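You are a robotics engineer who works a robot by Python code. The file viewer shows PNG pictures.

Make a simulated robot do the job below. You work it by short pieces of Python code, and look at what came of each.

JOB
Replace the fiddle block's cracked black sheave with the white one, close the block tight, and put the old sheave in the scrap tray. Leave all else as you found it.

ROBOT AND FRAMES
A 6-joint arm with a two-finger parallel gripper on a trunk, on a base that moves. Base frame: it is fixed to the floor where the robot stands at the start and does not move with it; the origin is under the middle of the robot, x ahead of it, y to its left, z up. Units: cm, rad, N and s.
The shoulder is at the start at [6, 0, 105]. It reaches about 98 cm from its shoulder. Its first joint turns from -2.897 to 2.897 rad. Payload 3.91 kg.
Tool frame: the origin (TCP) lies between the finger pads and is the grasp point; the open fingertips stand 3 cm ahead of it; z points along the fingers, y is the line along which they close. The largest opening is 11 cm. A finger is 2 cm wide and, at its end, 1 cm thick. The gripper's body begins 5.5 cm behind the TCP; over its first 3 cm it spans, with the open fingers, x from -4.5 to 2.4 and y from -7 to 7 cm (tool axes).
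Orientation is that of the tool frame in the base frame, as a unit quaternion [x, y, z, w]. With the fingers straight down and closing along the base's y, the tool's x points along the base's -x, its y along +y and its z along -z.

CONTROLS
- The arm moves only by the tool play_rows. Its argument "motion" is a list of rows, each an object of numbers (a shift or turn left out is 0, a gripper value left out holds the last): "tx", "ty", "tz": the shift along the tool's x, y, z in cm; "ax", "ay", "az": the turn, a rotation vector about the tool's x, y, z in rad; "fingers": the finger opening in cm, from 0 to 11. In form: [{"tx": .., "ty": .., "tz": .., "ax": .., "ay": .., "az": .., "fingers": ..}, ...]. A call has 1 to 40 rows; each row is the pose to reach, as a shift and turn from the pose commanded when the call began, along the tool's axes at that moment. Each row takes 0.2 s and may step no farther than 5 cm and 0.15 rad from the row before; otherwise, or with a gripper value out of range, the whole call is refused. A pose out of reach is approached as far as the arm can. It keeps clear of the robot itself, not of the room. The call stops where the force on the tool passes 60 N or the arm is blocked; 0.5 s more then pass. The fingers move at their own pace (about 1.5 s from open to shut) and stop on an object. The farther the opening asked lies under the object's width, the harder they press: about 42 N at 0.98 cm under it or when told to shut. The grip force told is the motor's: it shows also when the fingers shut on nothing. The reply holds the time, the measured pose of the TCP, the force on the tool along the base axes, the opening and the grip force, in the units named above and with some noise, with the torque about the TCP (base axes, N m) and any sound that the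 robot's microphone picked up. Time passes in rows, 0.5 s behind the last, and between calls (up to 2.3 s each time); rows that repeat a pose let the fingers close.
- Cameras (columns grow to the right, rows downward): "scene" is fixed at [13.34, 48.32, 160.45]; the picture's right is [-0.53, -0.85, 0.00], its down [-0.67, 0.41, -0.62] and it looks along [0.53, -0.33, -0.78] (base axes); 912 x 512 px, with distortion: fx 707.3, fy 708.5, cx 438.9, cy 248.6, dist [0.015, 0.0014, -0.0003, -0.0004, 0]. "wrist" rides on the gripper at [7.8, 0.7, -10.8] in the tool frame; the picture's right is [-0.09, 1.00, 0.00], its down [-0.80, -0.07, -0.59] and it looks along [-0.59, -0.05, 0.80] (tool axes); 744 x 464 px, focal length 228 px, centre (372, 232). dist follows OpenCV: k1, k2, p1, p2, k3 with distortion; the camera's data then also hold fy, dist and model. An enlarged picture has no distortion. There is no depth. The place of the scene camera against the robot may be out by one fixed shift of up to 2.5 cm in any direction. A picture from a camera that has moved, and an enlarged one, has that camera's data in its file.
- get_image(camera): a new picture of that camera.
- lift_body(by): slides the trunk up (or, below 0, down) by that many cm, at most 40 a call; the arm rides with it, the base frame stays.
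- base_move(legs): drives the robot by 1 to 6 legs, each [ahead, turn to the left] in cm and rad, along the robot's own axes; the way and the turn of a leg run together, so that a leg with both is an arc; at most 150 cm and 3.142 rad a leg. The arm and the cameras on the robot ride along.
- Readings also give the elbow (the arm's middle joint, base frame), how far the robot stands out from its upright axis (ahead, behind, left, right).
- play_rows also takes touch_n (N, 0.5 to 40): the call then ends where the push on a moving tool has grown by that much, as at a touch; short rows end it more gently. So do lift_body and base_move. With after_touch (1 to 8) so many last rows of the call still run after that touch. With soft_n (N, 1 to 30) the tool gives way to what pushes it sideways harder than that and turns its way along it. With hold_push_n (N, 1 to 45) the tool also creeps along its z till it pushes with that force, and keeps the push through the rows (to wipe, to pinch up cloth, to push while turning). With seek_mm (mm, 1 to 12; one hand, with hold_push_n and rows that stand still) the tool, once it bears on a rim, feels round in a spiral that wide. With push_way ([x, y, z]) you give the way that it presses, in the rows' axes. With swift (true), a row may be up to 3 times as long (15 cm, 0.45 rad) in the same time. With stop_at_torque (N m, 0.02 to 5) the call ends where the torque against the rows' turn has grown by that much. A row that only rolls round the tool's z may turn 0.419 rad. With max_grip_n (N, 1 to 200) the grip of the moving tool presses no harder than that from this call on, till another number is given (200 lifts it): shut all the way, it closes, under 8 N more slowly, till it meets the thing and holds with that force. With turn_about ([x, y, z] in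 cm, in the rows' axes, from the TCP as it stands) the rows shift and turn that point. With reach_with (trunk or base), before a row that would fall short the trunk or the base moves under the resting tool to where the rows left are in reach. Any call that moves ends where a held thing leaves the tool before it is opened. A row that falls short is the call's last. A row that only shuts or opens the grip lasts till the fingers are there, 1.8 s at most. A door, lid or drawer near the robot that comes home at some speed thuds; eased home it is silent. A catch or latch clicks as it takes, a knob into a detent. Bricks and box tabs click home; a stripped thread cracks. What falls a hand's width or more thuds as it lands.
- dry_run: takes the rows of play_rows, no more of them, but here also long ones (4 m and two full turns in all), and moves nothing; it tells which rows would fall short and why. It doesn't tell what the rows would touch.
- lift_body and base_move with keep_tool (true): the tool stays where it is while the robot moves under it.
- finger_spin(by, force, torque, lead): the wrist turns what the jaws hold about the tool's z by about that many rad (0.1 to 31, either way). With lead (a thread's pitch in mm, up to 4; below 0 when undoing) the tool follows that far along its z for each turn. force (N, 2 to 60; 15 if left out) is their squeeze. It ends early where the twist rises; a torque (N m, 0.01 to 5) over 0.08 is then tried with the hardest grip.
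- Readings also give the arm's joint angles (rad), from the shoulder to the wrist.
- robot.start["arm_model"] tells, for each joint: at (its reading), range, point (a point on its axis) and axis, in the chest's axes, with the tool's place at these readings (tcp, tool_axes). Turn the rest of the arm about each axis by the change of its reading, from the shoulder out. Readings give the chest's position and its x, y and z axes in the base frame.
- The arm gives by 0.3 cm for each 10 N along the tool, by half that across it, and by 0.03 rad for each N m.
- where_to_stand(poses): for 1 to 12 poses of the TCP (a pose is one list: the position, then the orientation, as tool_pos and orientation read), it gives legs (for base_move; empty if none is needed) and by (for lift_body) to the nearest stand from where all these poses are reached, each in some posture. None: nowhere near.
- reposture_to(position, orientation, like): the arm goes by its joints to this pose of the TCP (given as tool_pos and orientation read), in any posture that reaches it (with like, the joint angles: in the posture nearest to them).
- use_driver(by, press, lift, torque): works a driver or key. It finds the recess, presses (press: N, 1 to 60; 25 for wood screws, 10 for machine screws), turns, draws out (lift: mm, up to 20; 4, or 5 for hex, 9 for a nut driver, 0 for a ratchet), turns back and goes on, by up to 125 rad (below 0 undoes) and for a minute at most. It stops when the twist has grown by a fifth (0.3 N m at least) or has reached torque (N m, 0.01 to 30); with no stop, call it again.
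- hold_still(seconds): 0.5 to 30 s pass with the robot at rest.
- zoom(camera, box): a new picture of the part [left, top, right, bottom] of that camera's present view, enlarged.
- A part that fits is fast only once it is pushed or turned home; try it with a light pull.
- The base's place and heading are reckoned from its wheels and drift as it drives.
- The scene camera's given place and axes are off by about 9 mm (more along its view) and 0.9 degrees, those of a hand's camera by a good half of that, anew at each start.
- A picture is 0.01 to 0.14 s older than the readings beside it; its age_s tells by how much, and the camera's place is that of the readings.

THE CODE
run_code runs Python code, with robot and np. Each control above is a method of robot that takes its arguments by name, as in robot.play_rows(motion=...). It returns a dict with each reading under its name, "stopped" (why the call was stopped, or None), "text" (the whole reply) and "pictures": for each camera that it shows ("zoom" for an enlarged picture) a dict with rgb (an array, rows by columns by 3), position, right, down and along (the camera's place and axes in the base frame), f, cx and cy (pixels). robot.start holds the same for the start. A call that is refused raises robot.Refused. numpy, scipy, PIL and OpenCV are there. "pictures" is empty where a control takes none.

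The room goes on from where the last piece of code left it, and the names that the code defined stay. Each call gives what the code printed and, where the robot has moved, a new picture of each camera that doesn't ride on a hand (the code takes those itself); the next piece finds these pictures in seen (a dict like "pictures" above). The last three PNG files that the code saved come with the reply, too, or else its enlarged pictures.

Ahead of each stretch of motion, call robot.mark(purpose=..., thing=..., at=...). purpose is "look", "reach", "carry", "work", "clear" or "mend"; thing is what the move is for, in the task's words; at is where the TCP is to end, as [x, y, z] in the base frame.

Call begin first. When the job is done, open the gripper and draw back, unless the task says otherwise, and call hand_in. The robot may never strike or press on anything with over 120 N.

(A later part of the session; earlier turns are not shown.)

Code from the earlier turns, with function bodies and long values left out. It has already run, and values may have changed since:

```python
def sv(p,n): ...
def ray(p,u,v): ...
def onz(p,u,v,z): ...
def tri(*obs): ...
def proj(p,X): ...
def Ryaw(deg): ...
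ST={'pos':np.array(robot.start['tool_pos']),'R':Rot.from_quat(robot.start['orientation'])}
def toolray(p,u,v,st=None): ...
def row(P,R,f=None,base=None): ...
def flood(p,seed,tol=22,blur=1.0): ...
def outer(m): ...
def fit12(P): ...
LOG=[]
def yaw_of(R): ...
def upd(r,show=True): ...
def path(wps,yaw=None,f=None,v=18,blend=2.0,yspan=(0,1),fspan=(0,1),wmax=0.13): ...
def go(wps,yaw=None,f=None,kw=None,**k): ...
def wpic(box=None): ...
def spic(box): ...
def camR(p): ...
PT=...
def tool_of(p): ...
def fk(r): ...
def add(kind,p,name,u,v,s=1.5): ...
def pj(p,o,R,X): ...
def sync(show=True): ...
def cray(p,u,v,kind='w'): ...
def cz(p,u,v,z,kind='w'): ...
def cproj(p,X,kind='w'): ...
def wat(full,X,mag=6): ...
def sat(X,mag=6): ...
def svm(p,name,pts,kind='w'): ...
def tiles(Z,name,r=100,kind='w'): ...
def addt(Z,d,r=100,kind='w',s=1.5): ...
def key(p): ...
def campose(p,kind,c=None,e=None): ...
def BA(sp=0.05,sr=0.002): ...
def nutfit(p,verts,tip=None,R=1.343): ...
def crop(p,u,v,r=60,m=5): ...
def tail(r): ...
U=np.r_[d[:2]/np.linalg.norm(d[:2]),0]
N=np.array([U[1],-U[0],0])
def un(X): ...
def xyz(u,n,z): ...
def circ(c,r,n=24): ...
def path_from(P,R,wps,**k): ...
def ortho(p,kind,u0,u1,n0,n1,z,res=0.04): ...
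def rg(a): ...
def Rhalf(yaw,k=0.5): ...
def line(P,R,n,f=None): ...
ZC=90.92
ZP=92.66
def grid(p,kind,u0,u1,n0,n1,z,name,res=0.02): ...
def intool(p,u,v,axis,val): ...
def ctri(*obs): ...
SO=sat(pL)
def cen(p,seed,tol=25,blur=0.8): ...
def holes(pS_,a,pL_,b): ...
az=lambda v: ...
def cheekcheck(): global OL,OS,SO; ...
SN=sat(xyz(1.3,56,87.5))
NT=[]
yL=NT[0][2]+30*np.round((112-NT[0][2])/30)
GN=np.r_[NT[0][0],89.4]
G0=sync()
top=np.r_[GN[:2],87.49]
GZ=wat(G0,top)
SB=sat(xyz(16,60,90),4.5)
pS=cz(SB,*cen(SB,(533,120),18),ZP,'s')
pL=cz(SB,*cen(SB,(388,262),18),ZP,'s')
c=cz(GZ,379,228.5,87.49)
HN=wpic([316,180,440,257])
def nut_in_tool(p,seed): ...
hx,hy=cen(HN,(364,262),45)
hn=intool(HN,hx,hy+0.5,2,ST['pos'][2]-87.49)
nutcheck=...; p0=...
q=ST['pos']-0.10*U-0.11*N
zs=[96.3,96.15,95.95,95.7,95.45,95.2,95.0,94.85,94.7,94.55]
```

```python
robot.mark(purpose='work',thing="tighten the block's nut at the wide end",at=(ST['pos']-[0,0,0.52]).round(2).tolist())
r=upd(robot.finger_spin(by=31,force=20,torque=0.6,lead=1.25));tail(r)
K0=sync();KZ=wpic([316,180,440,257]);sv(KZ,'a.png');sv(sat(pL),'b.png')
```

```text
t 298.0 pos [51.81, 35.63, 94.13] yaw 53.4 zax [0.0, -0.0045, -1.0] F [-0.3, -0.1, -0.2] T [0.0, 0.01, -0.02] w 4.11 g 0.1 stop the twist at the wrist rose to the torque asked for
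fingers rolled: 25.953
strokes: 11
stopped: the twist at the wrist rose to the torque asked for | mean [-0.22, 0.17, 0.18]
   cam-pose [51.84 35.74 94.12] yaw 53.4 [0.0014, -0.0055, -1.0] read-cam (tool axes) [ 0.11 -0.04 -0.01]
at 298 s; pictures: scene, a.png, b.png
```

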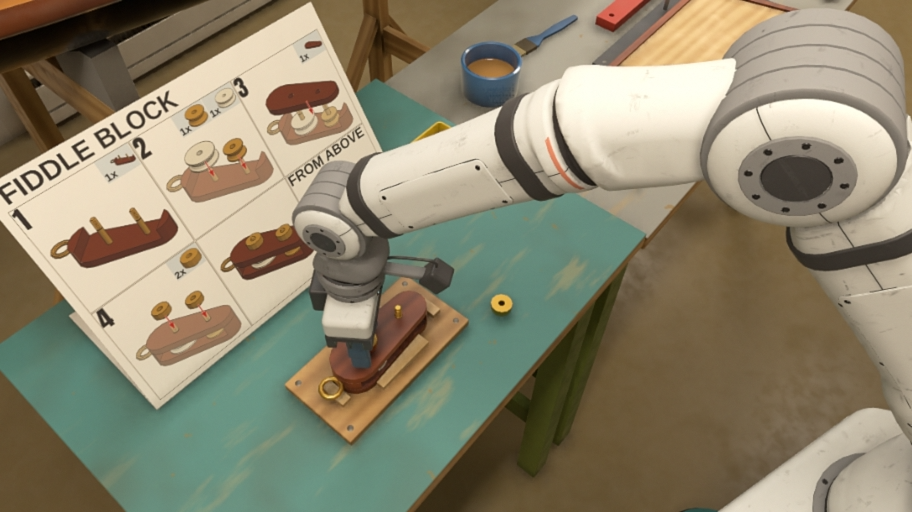

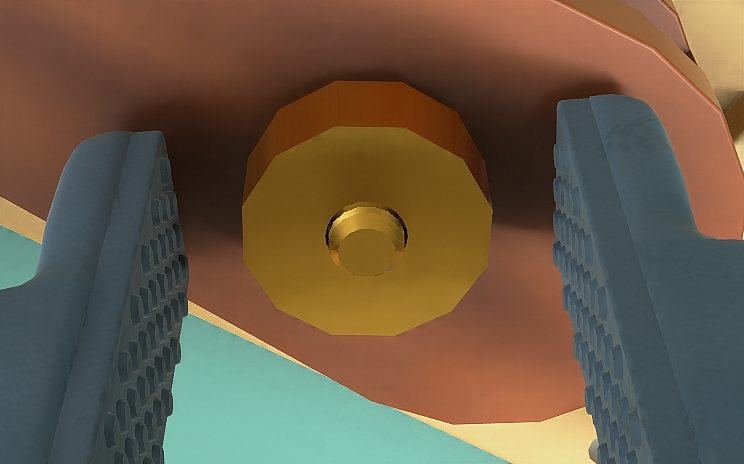

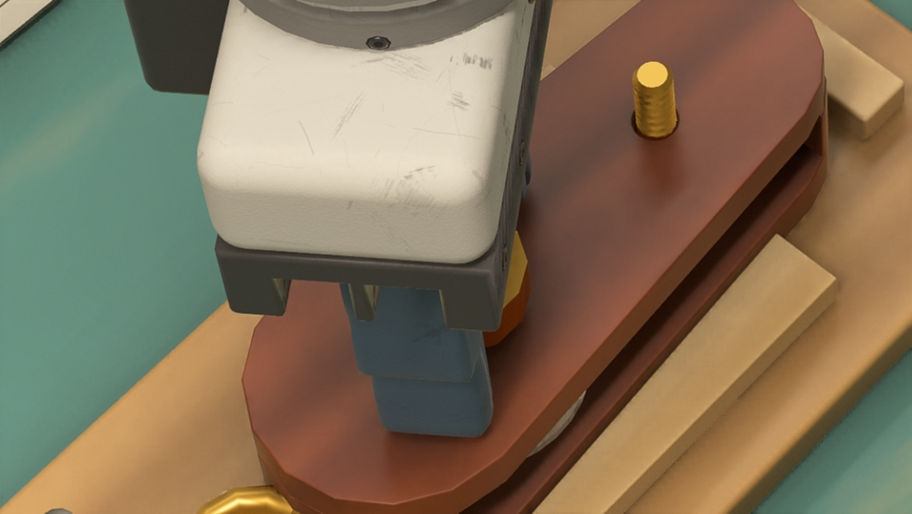

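```python
nutfit(KZ,[(335,126),(405,127),(463,158),(493,210),(488,266),(453,312),(395,336),(331,335),(276,307),(245,259),(243,203),(276,154)],(367,252.5))
SN=sat(xyz(1.3,56,87.5));C=outer(flood(SN,(530,340),50));P=np.array([cz(SN,u,v,87.49,'s') for u,v in C]);n2=fit12(P);print(n2)
assert abs(n2[1]-2.56)<0.1
yS=n2[2]+30*np.round((108-n2[2])/30);GN=np.r_[n2[0],89.4]
robot.mark(purpose='reach',thing="the block's nut for the narrow end",at=GN.round(2).tolist())
p0=ST['pos'].copy()
go([[p0[0],p0[1],98],[GN[0],GN[1],97.5],[GN[0],GN[1],91.4]],yaw=yS,v=11,blend=1.3,yspan=(0.2,0.95))
G0=sync();top=np.r_[GN[:2],87.49];GZ=wat(G0,top);svm(GZ,'a.png',[top]);print(cproj(GZ,top))
SB=sat(xyz(16,60,90),4.5);sv(SB,'b.png')
```

```text
nut top [51.716 35.599 92.337] flat 17.22169425678662
tip above 0.31469178371731404
in tool [0.187 0.025 1.779]
([50.118, 17.456], np.float64(2.563), np.float64(10.2), 0.0068)
t 301.1 pos [49.98, 17.29, 91.41] yaw 100.0 zax [-0.0005, 0.0056, -1.0] F [0.7, -0.5, 0.1] T [-0.01, 0.01, -0.02] w 4.11 g 0.0 stop None
   cam-pose [49.93 17.44 91.39] yaw 100.0 [-0.0017, 0.0048, -1.0] read-cam (tool axes) [ 0.16 -0.03 -0.02]
[376.828 235.802]
at 301 s; pictures: scene, a.png, b.png
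```

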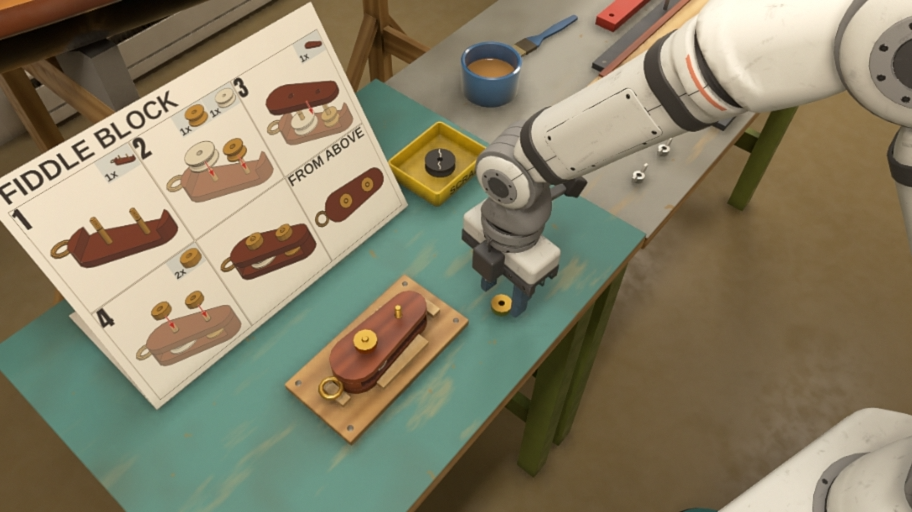

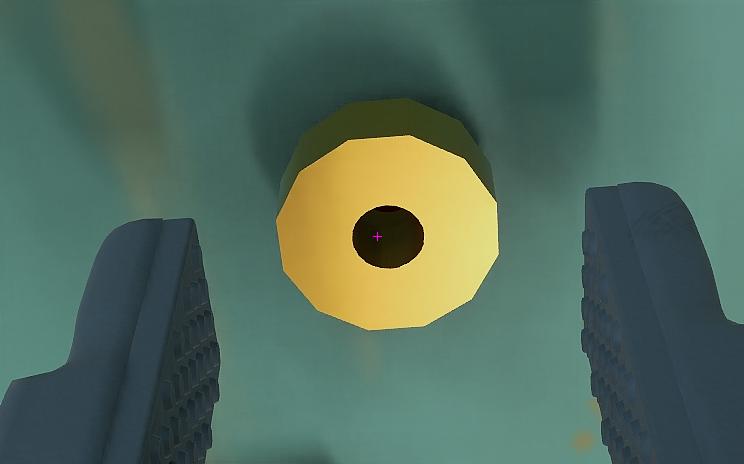

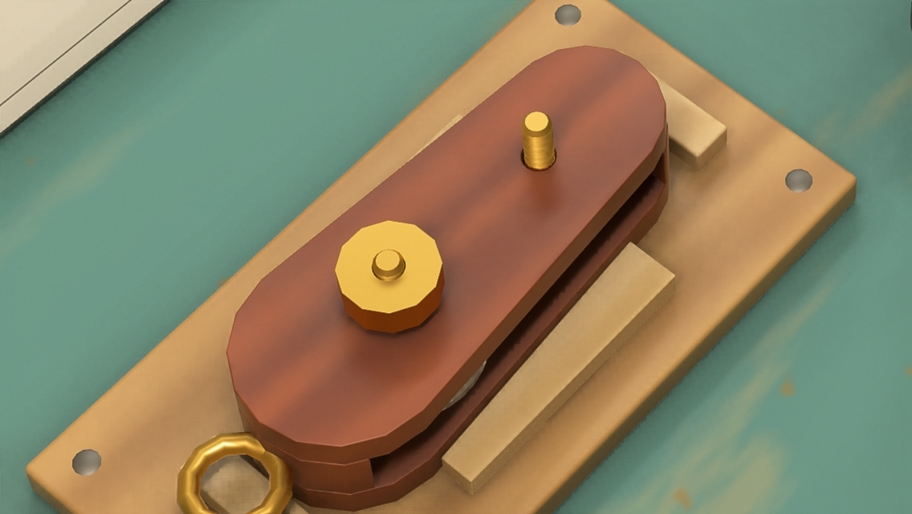

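```python
pS=cz(SB,*cen(SB,(536,121),18),ZP,'s');pL=cz(SB,*cen(SB,(388,259),14),ZP,'s');print(un(pS),un(pL));PT['pS']=pS;PT['pL']=pL
c=cz(GZ,388,237,87.49);print(un(c),un(ST['pos']))
upd(robot.play_rows(motion=line(np.r_[c[:2],89.42],Rhalf(100.2),5,f=3.6),touch_n=5));G1=sync()
upd(robot.play_rows(motion=[dict(fingers=0)]));G2=sync()
HN=wpic([316,180,440,257]);sv(HN,'a.png')
hx,hy=cen(HN,(366,240),45);hn=intool(HN,hx,hy+0.5,2,ST['pos'][2]-87.49);print(hn)
if 2.2<ST['w']<2.8:
    T=pS+[0,0,1.42+0.45]-Ryaw(108.6).apply(hn)
    robot.mark(purpose='carry',thing="the nut, onto the block's narrow-end pin",at=(T-[0,0,1.6]).round(2).tolist())
    p0=ST['pos'].copy()
    go([[p0[0],p0[1],97.8],[T[0],T[1],97.8],T],yaw=108.6,v=11,blend=1.5)
    G3=sync();print(un(ST['pos']),un(T))
    nutcheck(pS,PT['s1'])
    Z={k:wat(G3,PT[k]) for k in('s1','s2')};tiles(Z,'a.png',r=70)
```

```text
blob 535.9 121.0 16.4 20.2
  blob 388.2 266.3 87.2 102.5
[12.685 60.105 92.66 ] [18.286 59.988 92.66 ]
[ 1.429 52.927 87.49 ] [ 1.429 52.866 91.389]
t 302.4 pos [50.12, 17.41, 89.69] yaw 100.0 zax [-0.0005, 0.0056, -1.0] F [-0.4, 0.5, 0.4] T [0.01, 0.02, 0.0] w 3.63 g 0.2 stop None
   cam-pose [50.07 17.41 89.62] yaw 100.0 [-0.0015, 0.006, -1.0] read-cam (tool axes) [ 0.   -0.05 -0.07]
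t 303.2 pos [50.14, 17.4, 89.66] yaw 100.1 zax [-0.001, -0.0044, -1.0] F [0.5, 0.3, 0.6] T [0.02, 0.04, 0.02] w 2.42 g 42.5 stop None
   cam-pose [50.15 17.42 89.53] yaw 100.0 [0.0002, -0.0026, -1.0] read-cam (tool axes) [ 0.02  0.01 -0.13]
  blob 365.3 233.2 65.4 78.3
[0.045 0.001 2.039]
t 305.7 pos [53.35, 30.23, 96.35] yaw 108.6 zax [-0.0012, -0.0016, -1.0] F [0.3, -0.4, -1.5] T [-0.01, -0.02, 0.01] w 2.42 g 41.8 stop None
   cam-pose [53.26 30.37 96.54] yaw 108.6 [-0.0015, -0.001, -1.0] read-cam (tool axes) [ 0.16 -0.04  0.19]
[12.733 59.972 96.535] [12.73  60.105 96.569]
nut by pose [12.687 59.968 94.496]
scene [455.552 209.181] wrist other [169.52   23.397] foot [355.381 279.417]
at 306 s; pictures: scene, b.png, c.png, a.png
```

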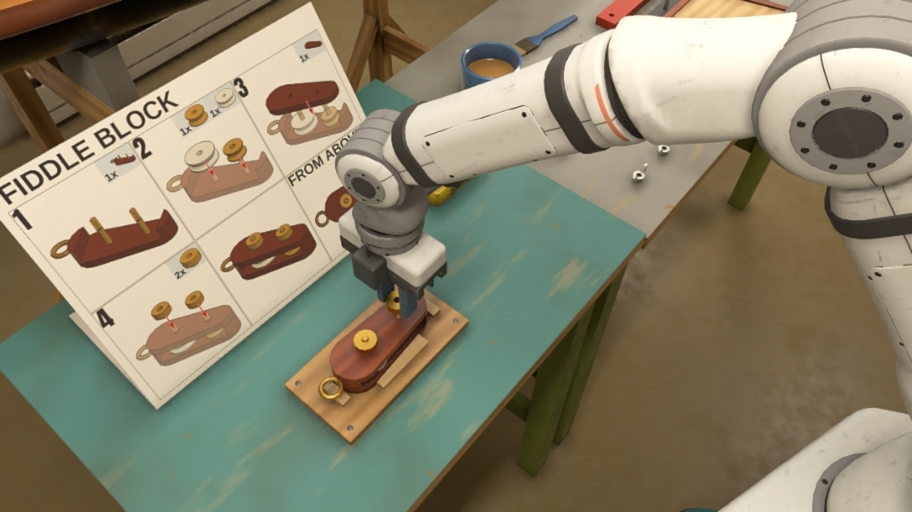

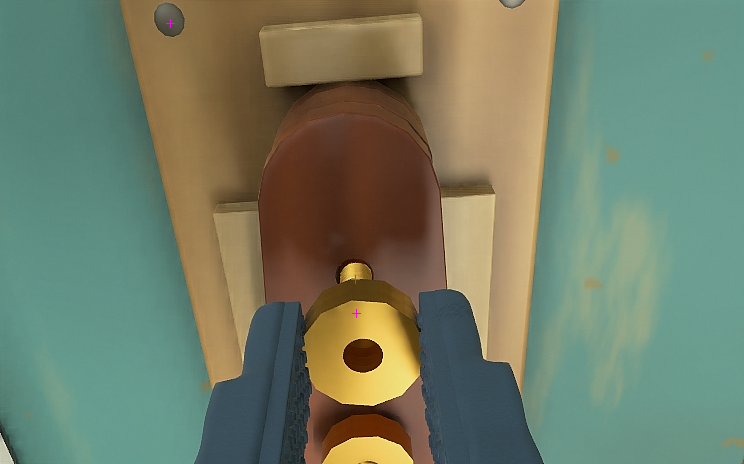

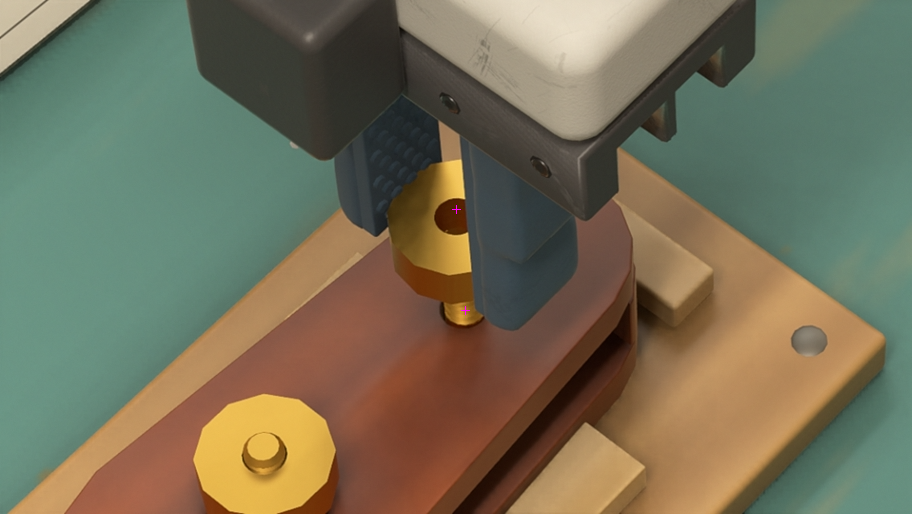

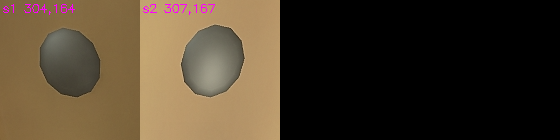

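```python
q=ST['pos']-0.07*U+0.12*N
zs=[96.35,96.2,96.0,95.75,95.5,95.25,95.05,94.9,94.75,94.6]
upd(robot.play_rows(motion=[row(np.r_[q[:2],z],ST['R']) for z in zs],touch_n=5));G4=sync();nutcheck(pS,PT['s1'])
sv(wpic([316,180,440,257]),'a.png')
```

```text
t 307.9 pos [53.46, 30.17, 94.86] yaw 108.6 zax [0.0016, -0.0012, -1.0] F [-1.8, -0.3, 2.8] T [-0.05, -0.06, -0.01] w 2.42 g 42.3 stop None
   cam-pose [53.26 30.4  94.78] yaw 108.5 [0.0003, -0.0006, -1.0] read-cam (tool axes) [ 0.28 -0.12 -0.08]
nut by pose [12.711 59.983 92.745]
scene [460.062 259.321] wrist other [154.006  34.252] foot [356.532 312.468]
at 308 s; pictures: scene, b.png, c.png, a.png
```

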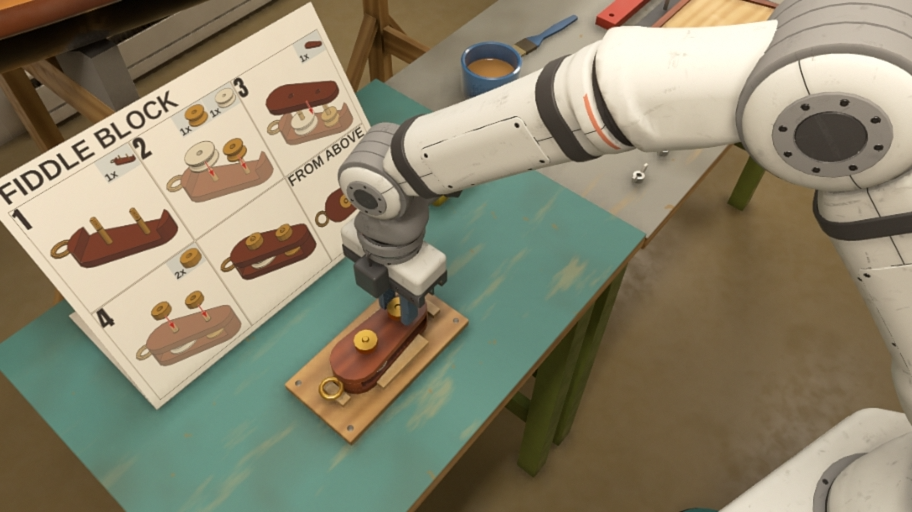

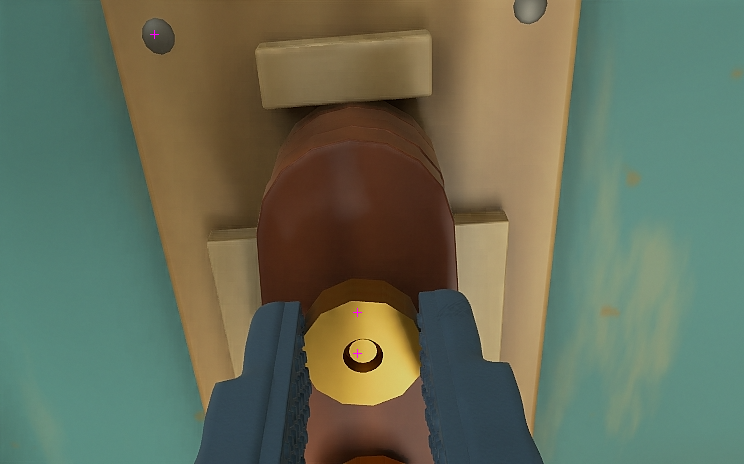

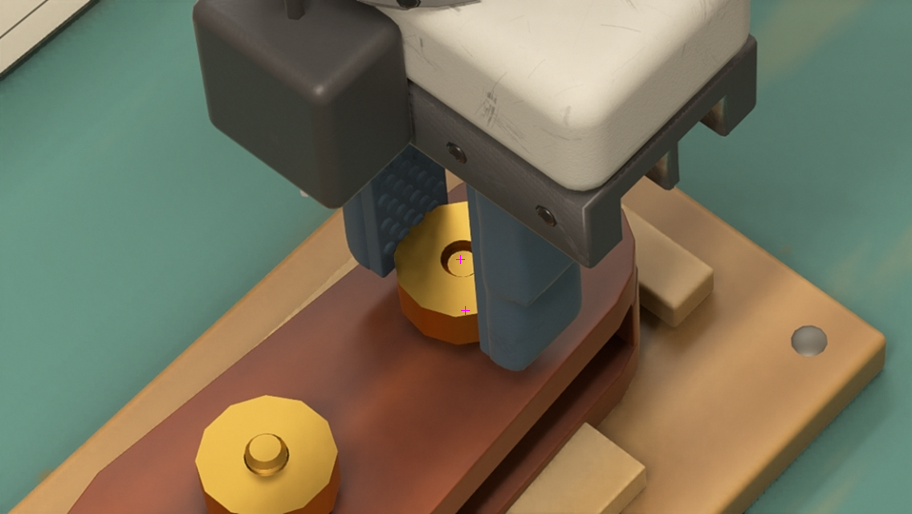

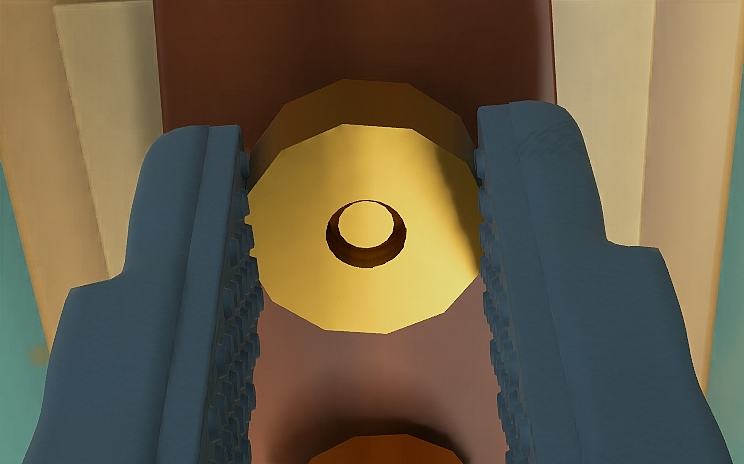

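```python
robot.mark(purpose='work',thing="tighten the block's nut at the narrow end",at=(ST['pos']-[0,0,0.52]).round(2).tolist())
r=upd(robot.finger_spin(by=31,force=20,torque=0.6,lead=1.25));tail(r)
K0=sync();KZ=wpic([316,180,440,257]);sv(KZ,'a.png');sv(sat(pS),'b.png')
```

```text
t 375.2 pos [53.53, 30.45, 94.32] yaw 29.5 zax [0.0034, 0.003, -1.0] F [0.5, -0.6, 1.1] T [0.0, -0.02, 0.0] w 3.81 g 0.0 stop the twist at the wrist rose to the torque asked for
fingers rolled: 26.389
strokes: 11
stopped: the twist at the wrist rose to the torque asked for | mean [0.12, -0.09, 0.44]
   cam-pose [53.53 30.44 94.35] yaw 29.6 [0.0059, 0.0025, -1.0] read-cam (tool axes) [-0.01  0.01  0.03]
at 375 s; pictures: scene, a.png, b.png
```

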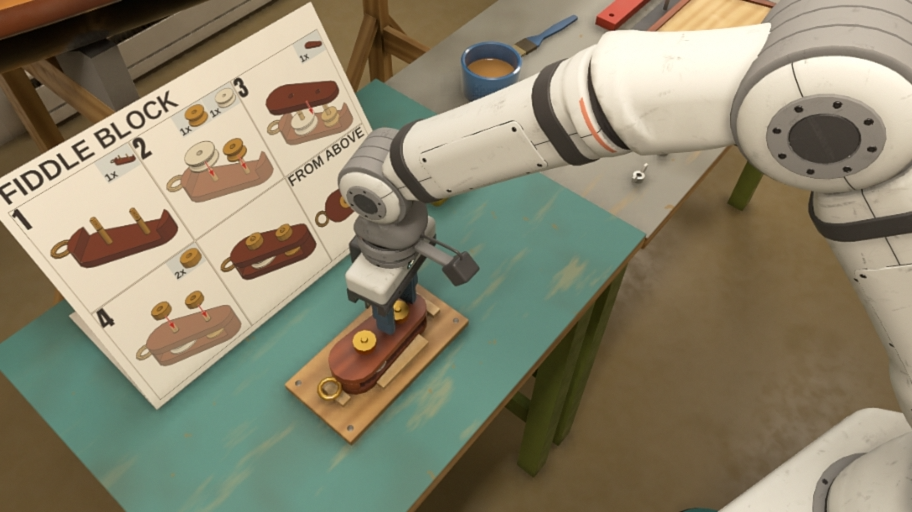

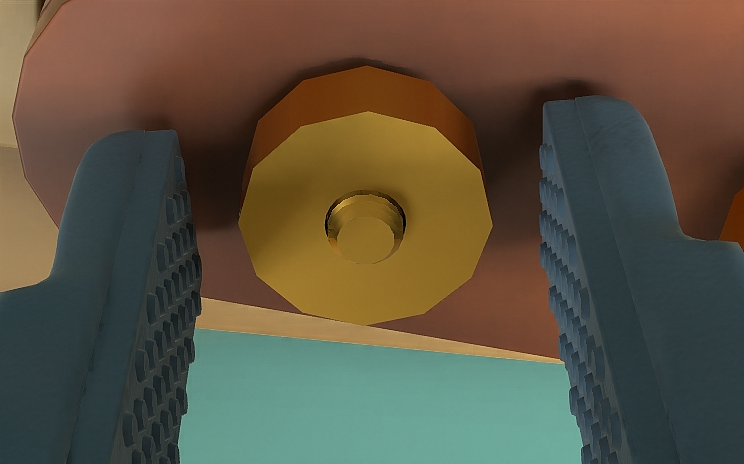

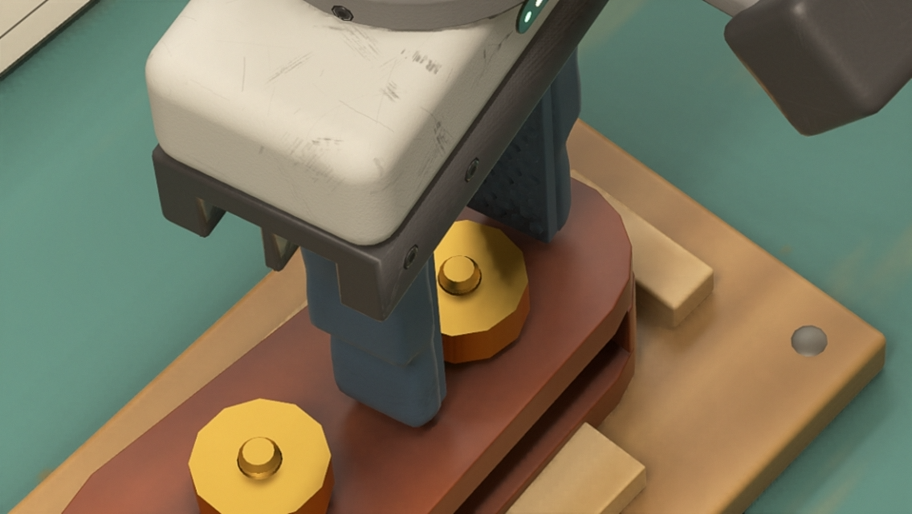

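```python
nutfit(KZ,[(369,111),(434,127),(478,169),(492,226),(473,279),(425,315),(362,325),(299,311),(255,272),(239,220),(255,166),(302,126)],(365.5,240.5))
p0=ST['pos'].copy();END=[47,17,111]
robot.mark(purpose='clear',thing="the closed fiddle block",at=END)
go([[p0[0],p0[1],102],END],f=11,fspan=(0.35,1),v=12,blend=3)
K1=sync();sv(K1,'a.png');sv(sat(xyz(16,60,90),4),'b.png');sv(spic([380,110,520,260]),'c.png')
print([l for r in LOG for l in r['text'].split('\n') if any(w in l.lower() for w in('sound','heard','crack','thud'))])
```

```text
nut top [53.321 30.335 92.416] flat 8.510279984158004
tip above 0.31947598378193137
in tool [0.24  0.014 1.933]
t 377.9 pos [46.94, 16.93, 110.92] yaw 30.0 zax [-0.0005, 0.0019, -1.0] F [0.4, -0.4, 0.0] T [0.0, -0.03, 0.0] w 11.02 g 0.0 stop None
   cam-pose [ 46.82  17.07 111.05] yaw 29.9 [0.001, 0.0027, -1.0] read-cam (tool axes) [-0.03 -0.18  0.13]
[]
at 378 s; pictures: scene, a.png, b.png, c.png
```

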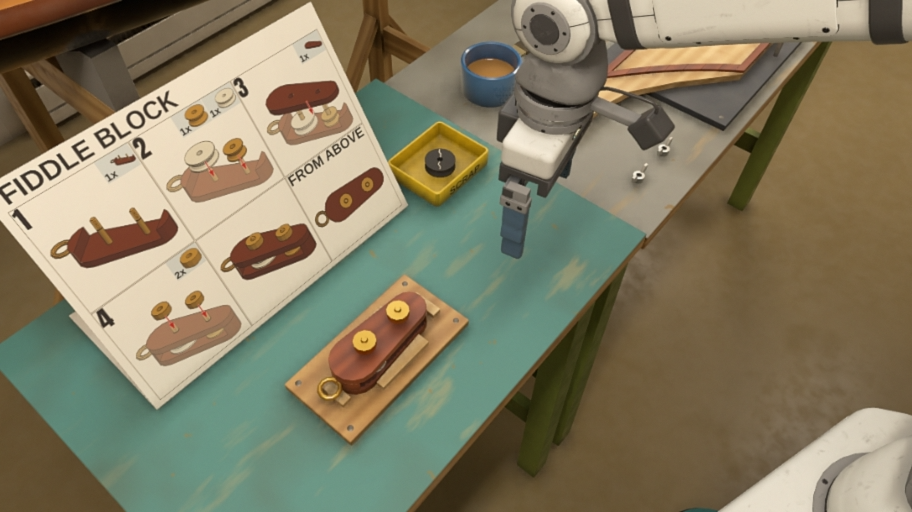

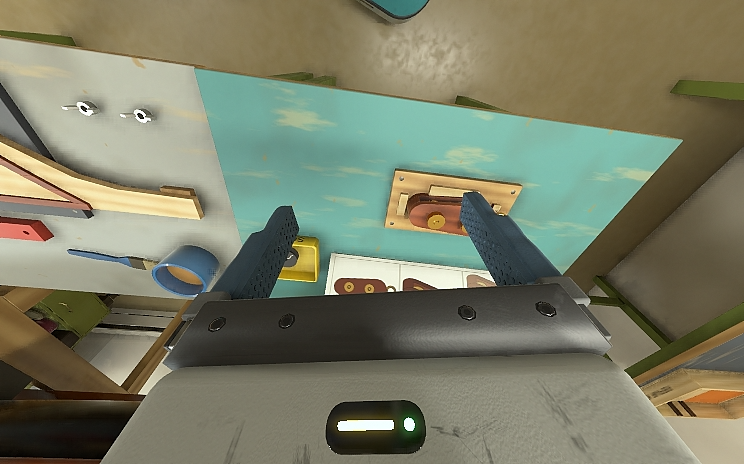

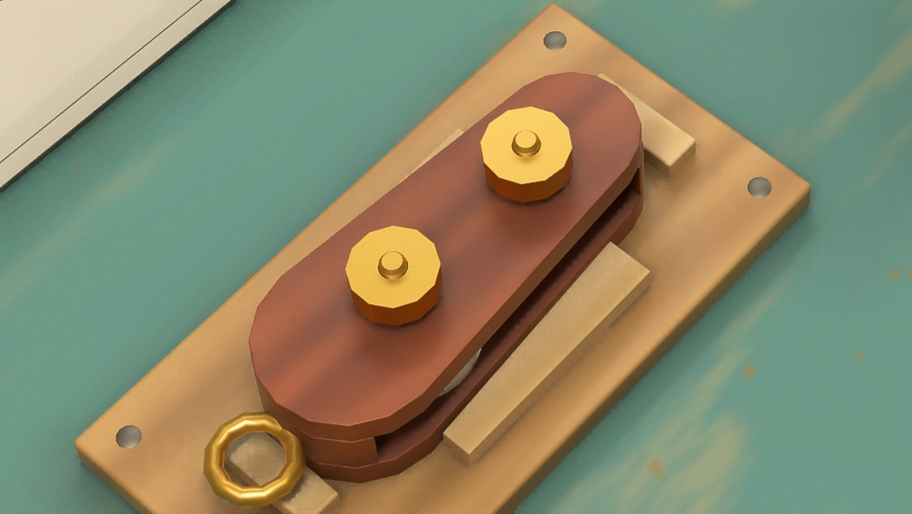

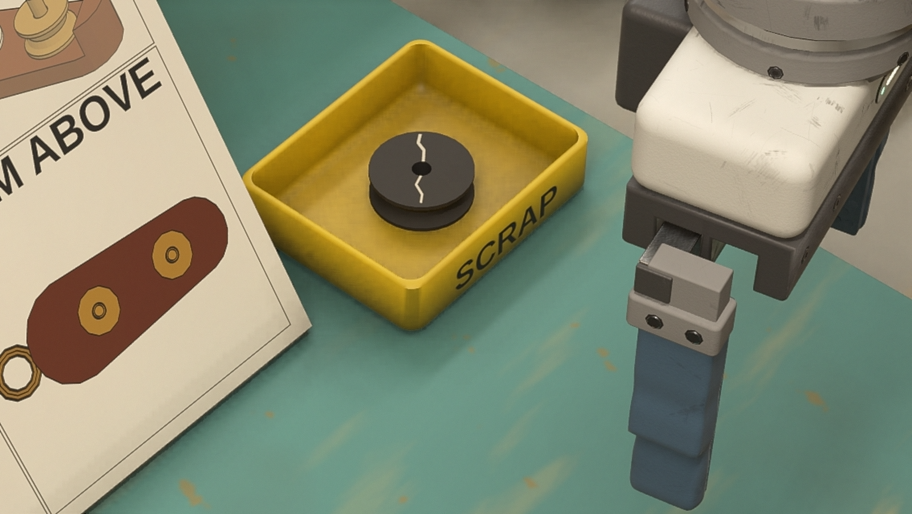

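Request:
hand_in()

```text
Handed in.
```

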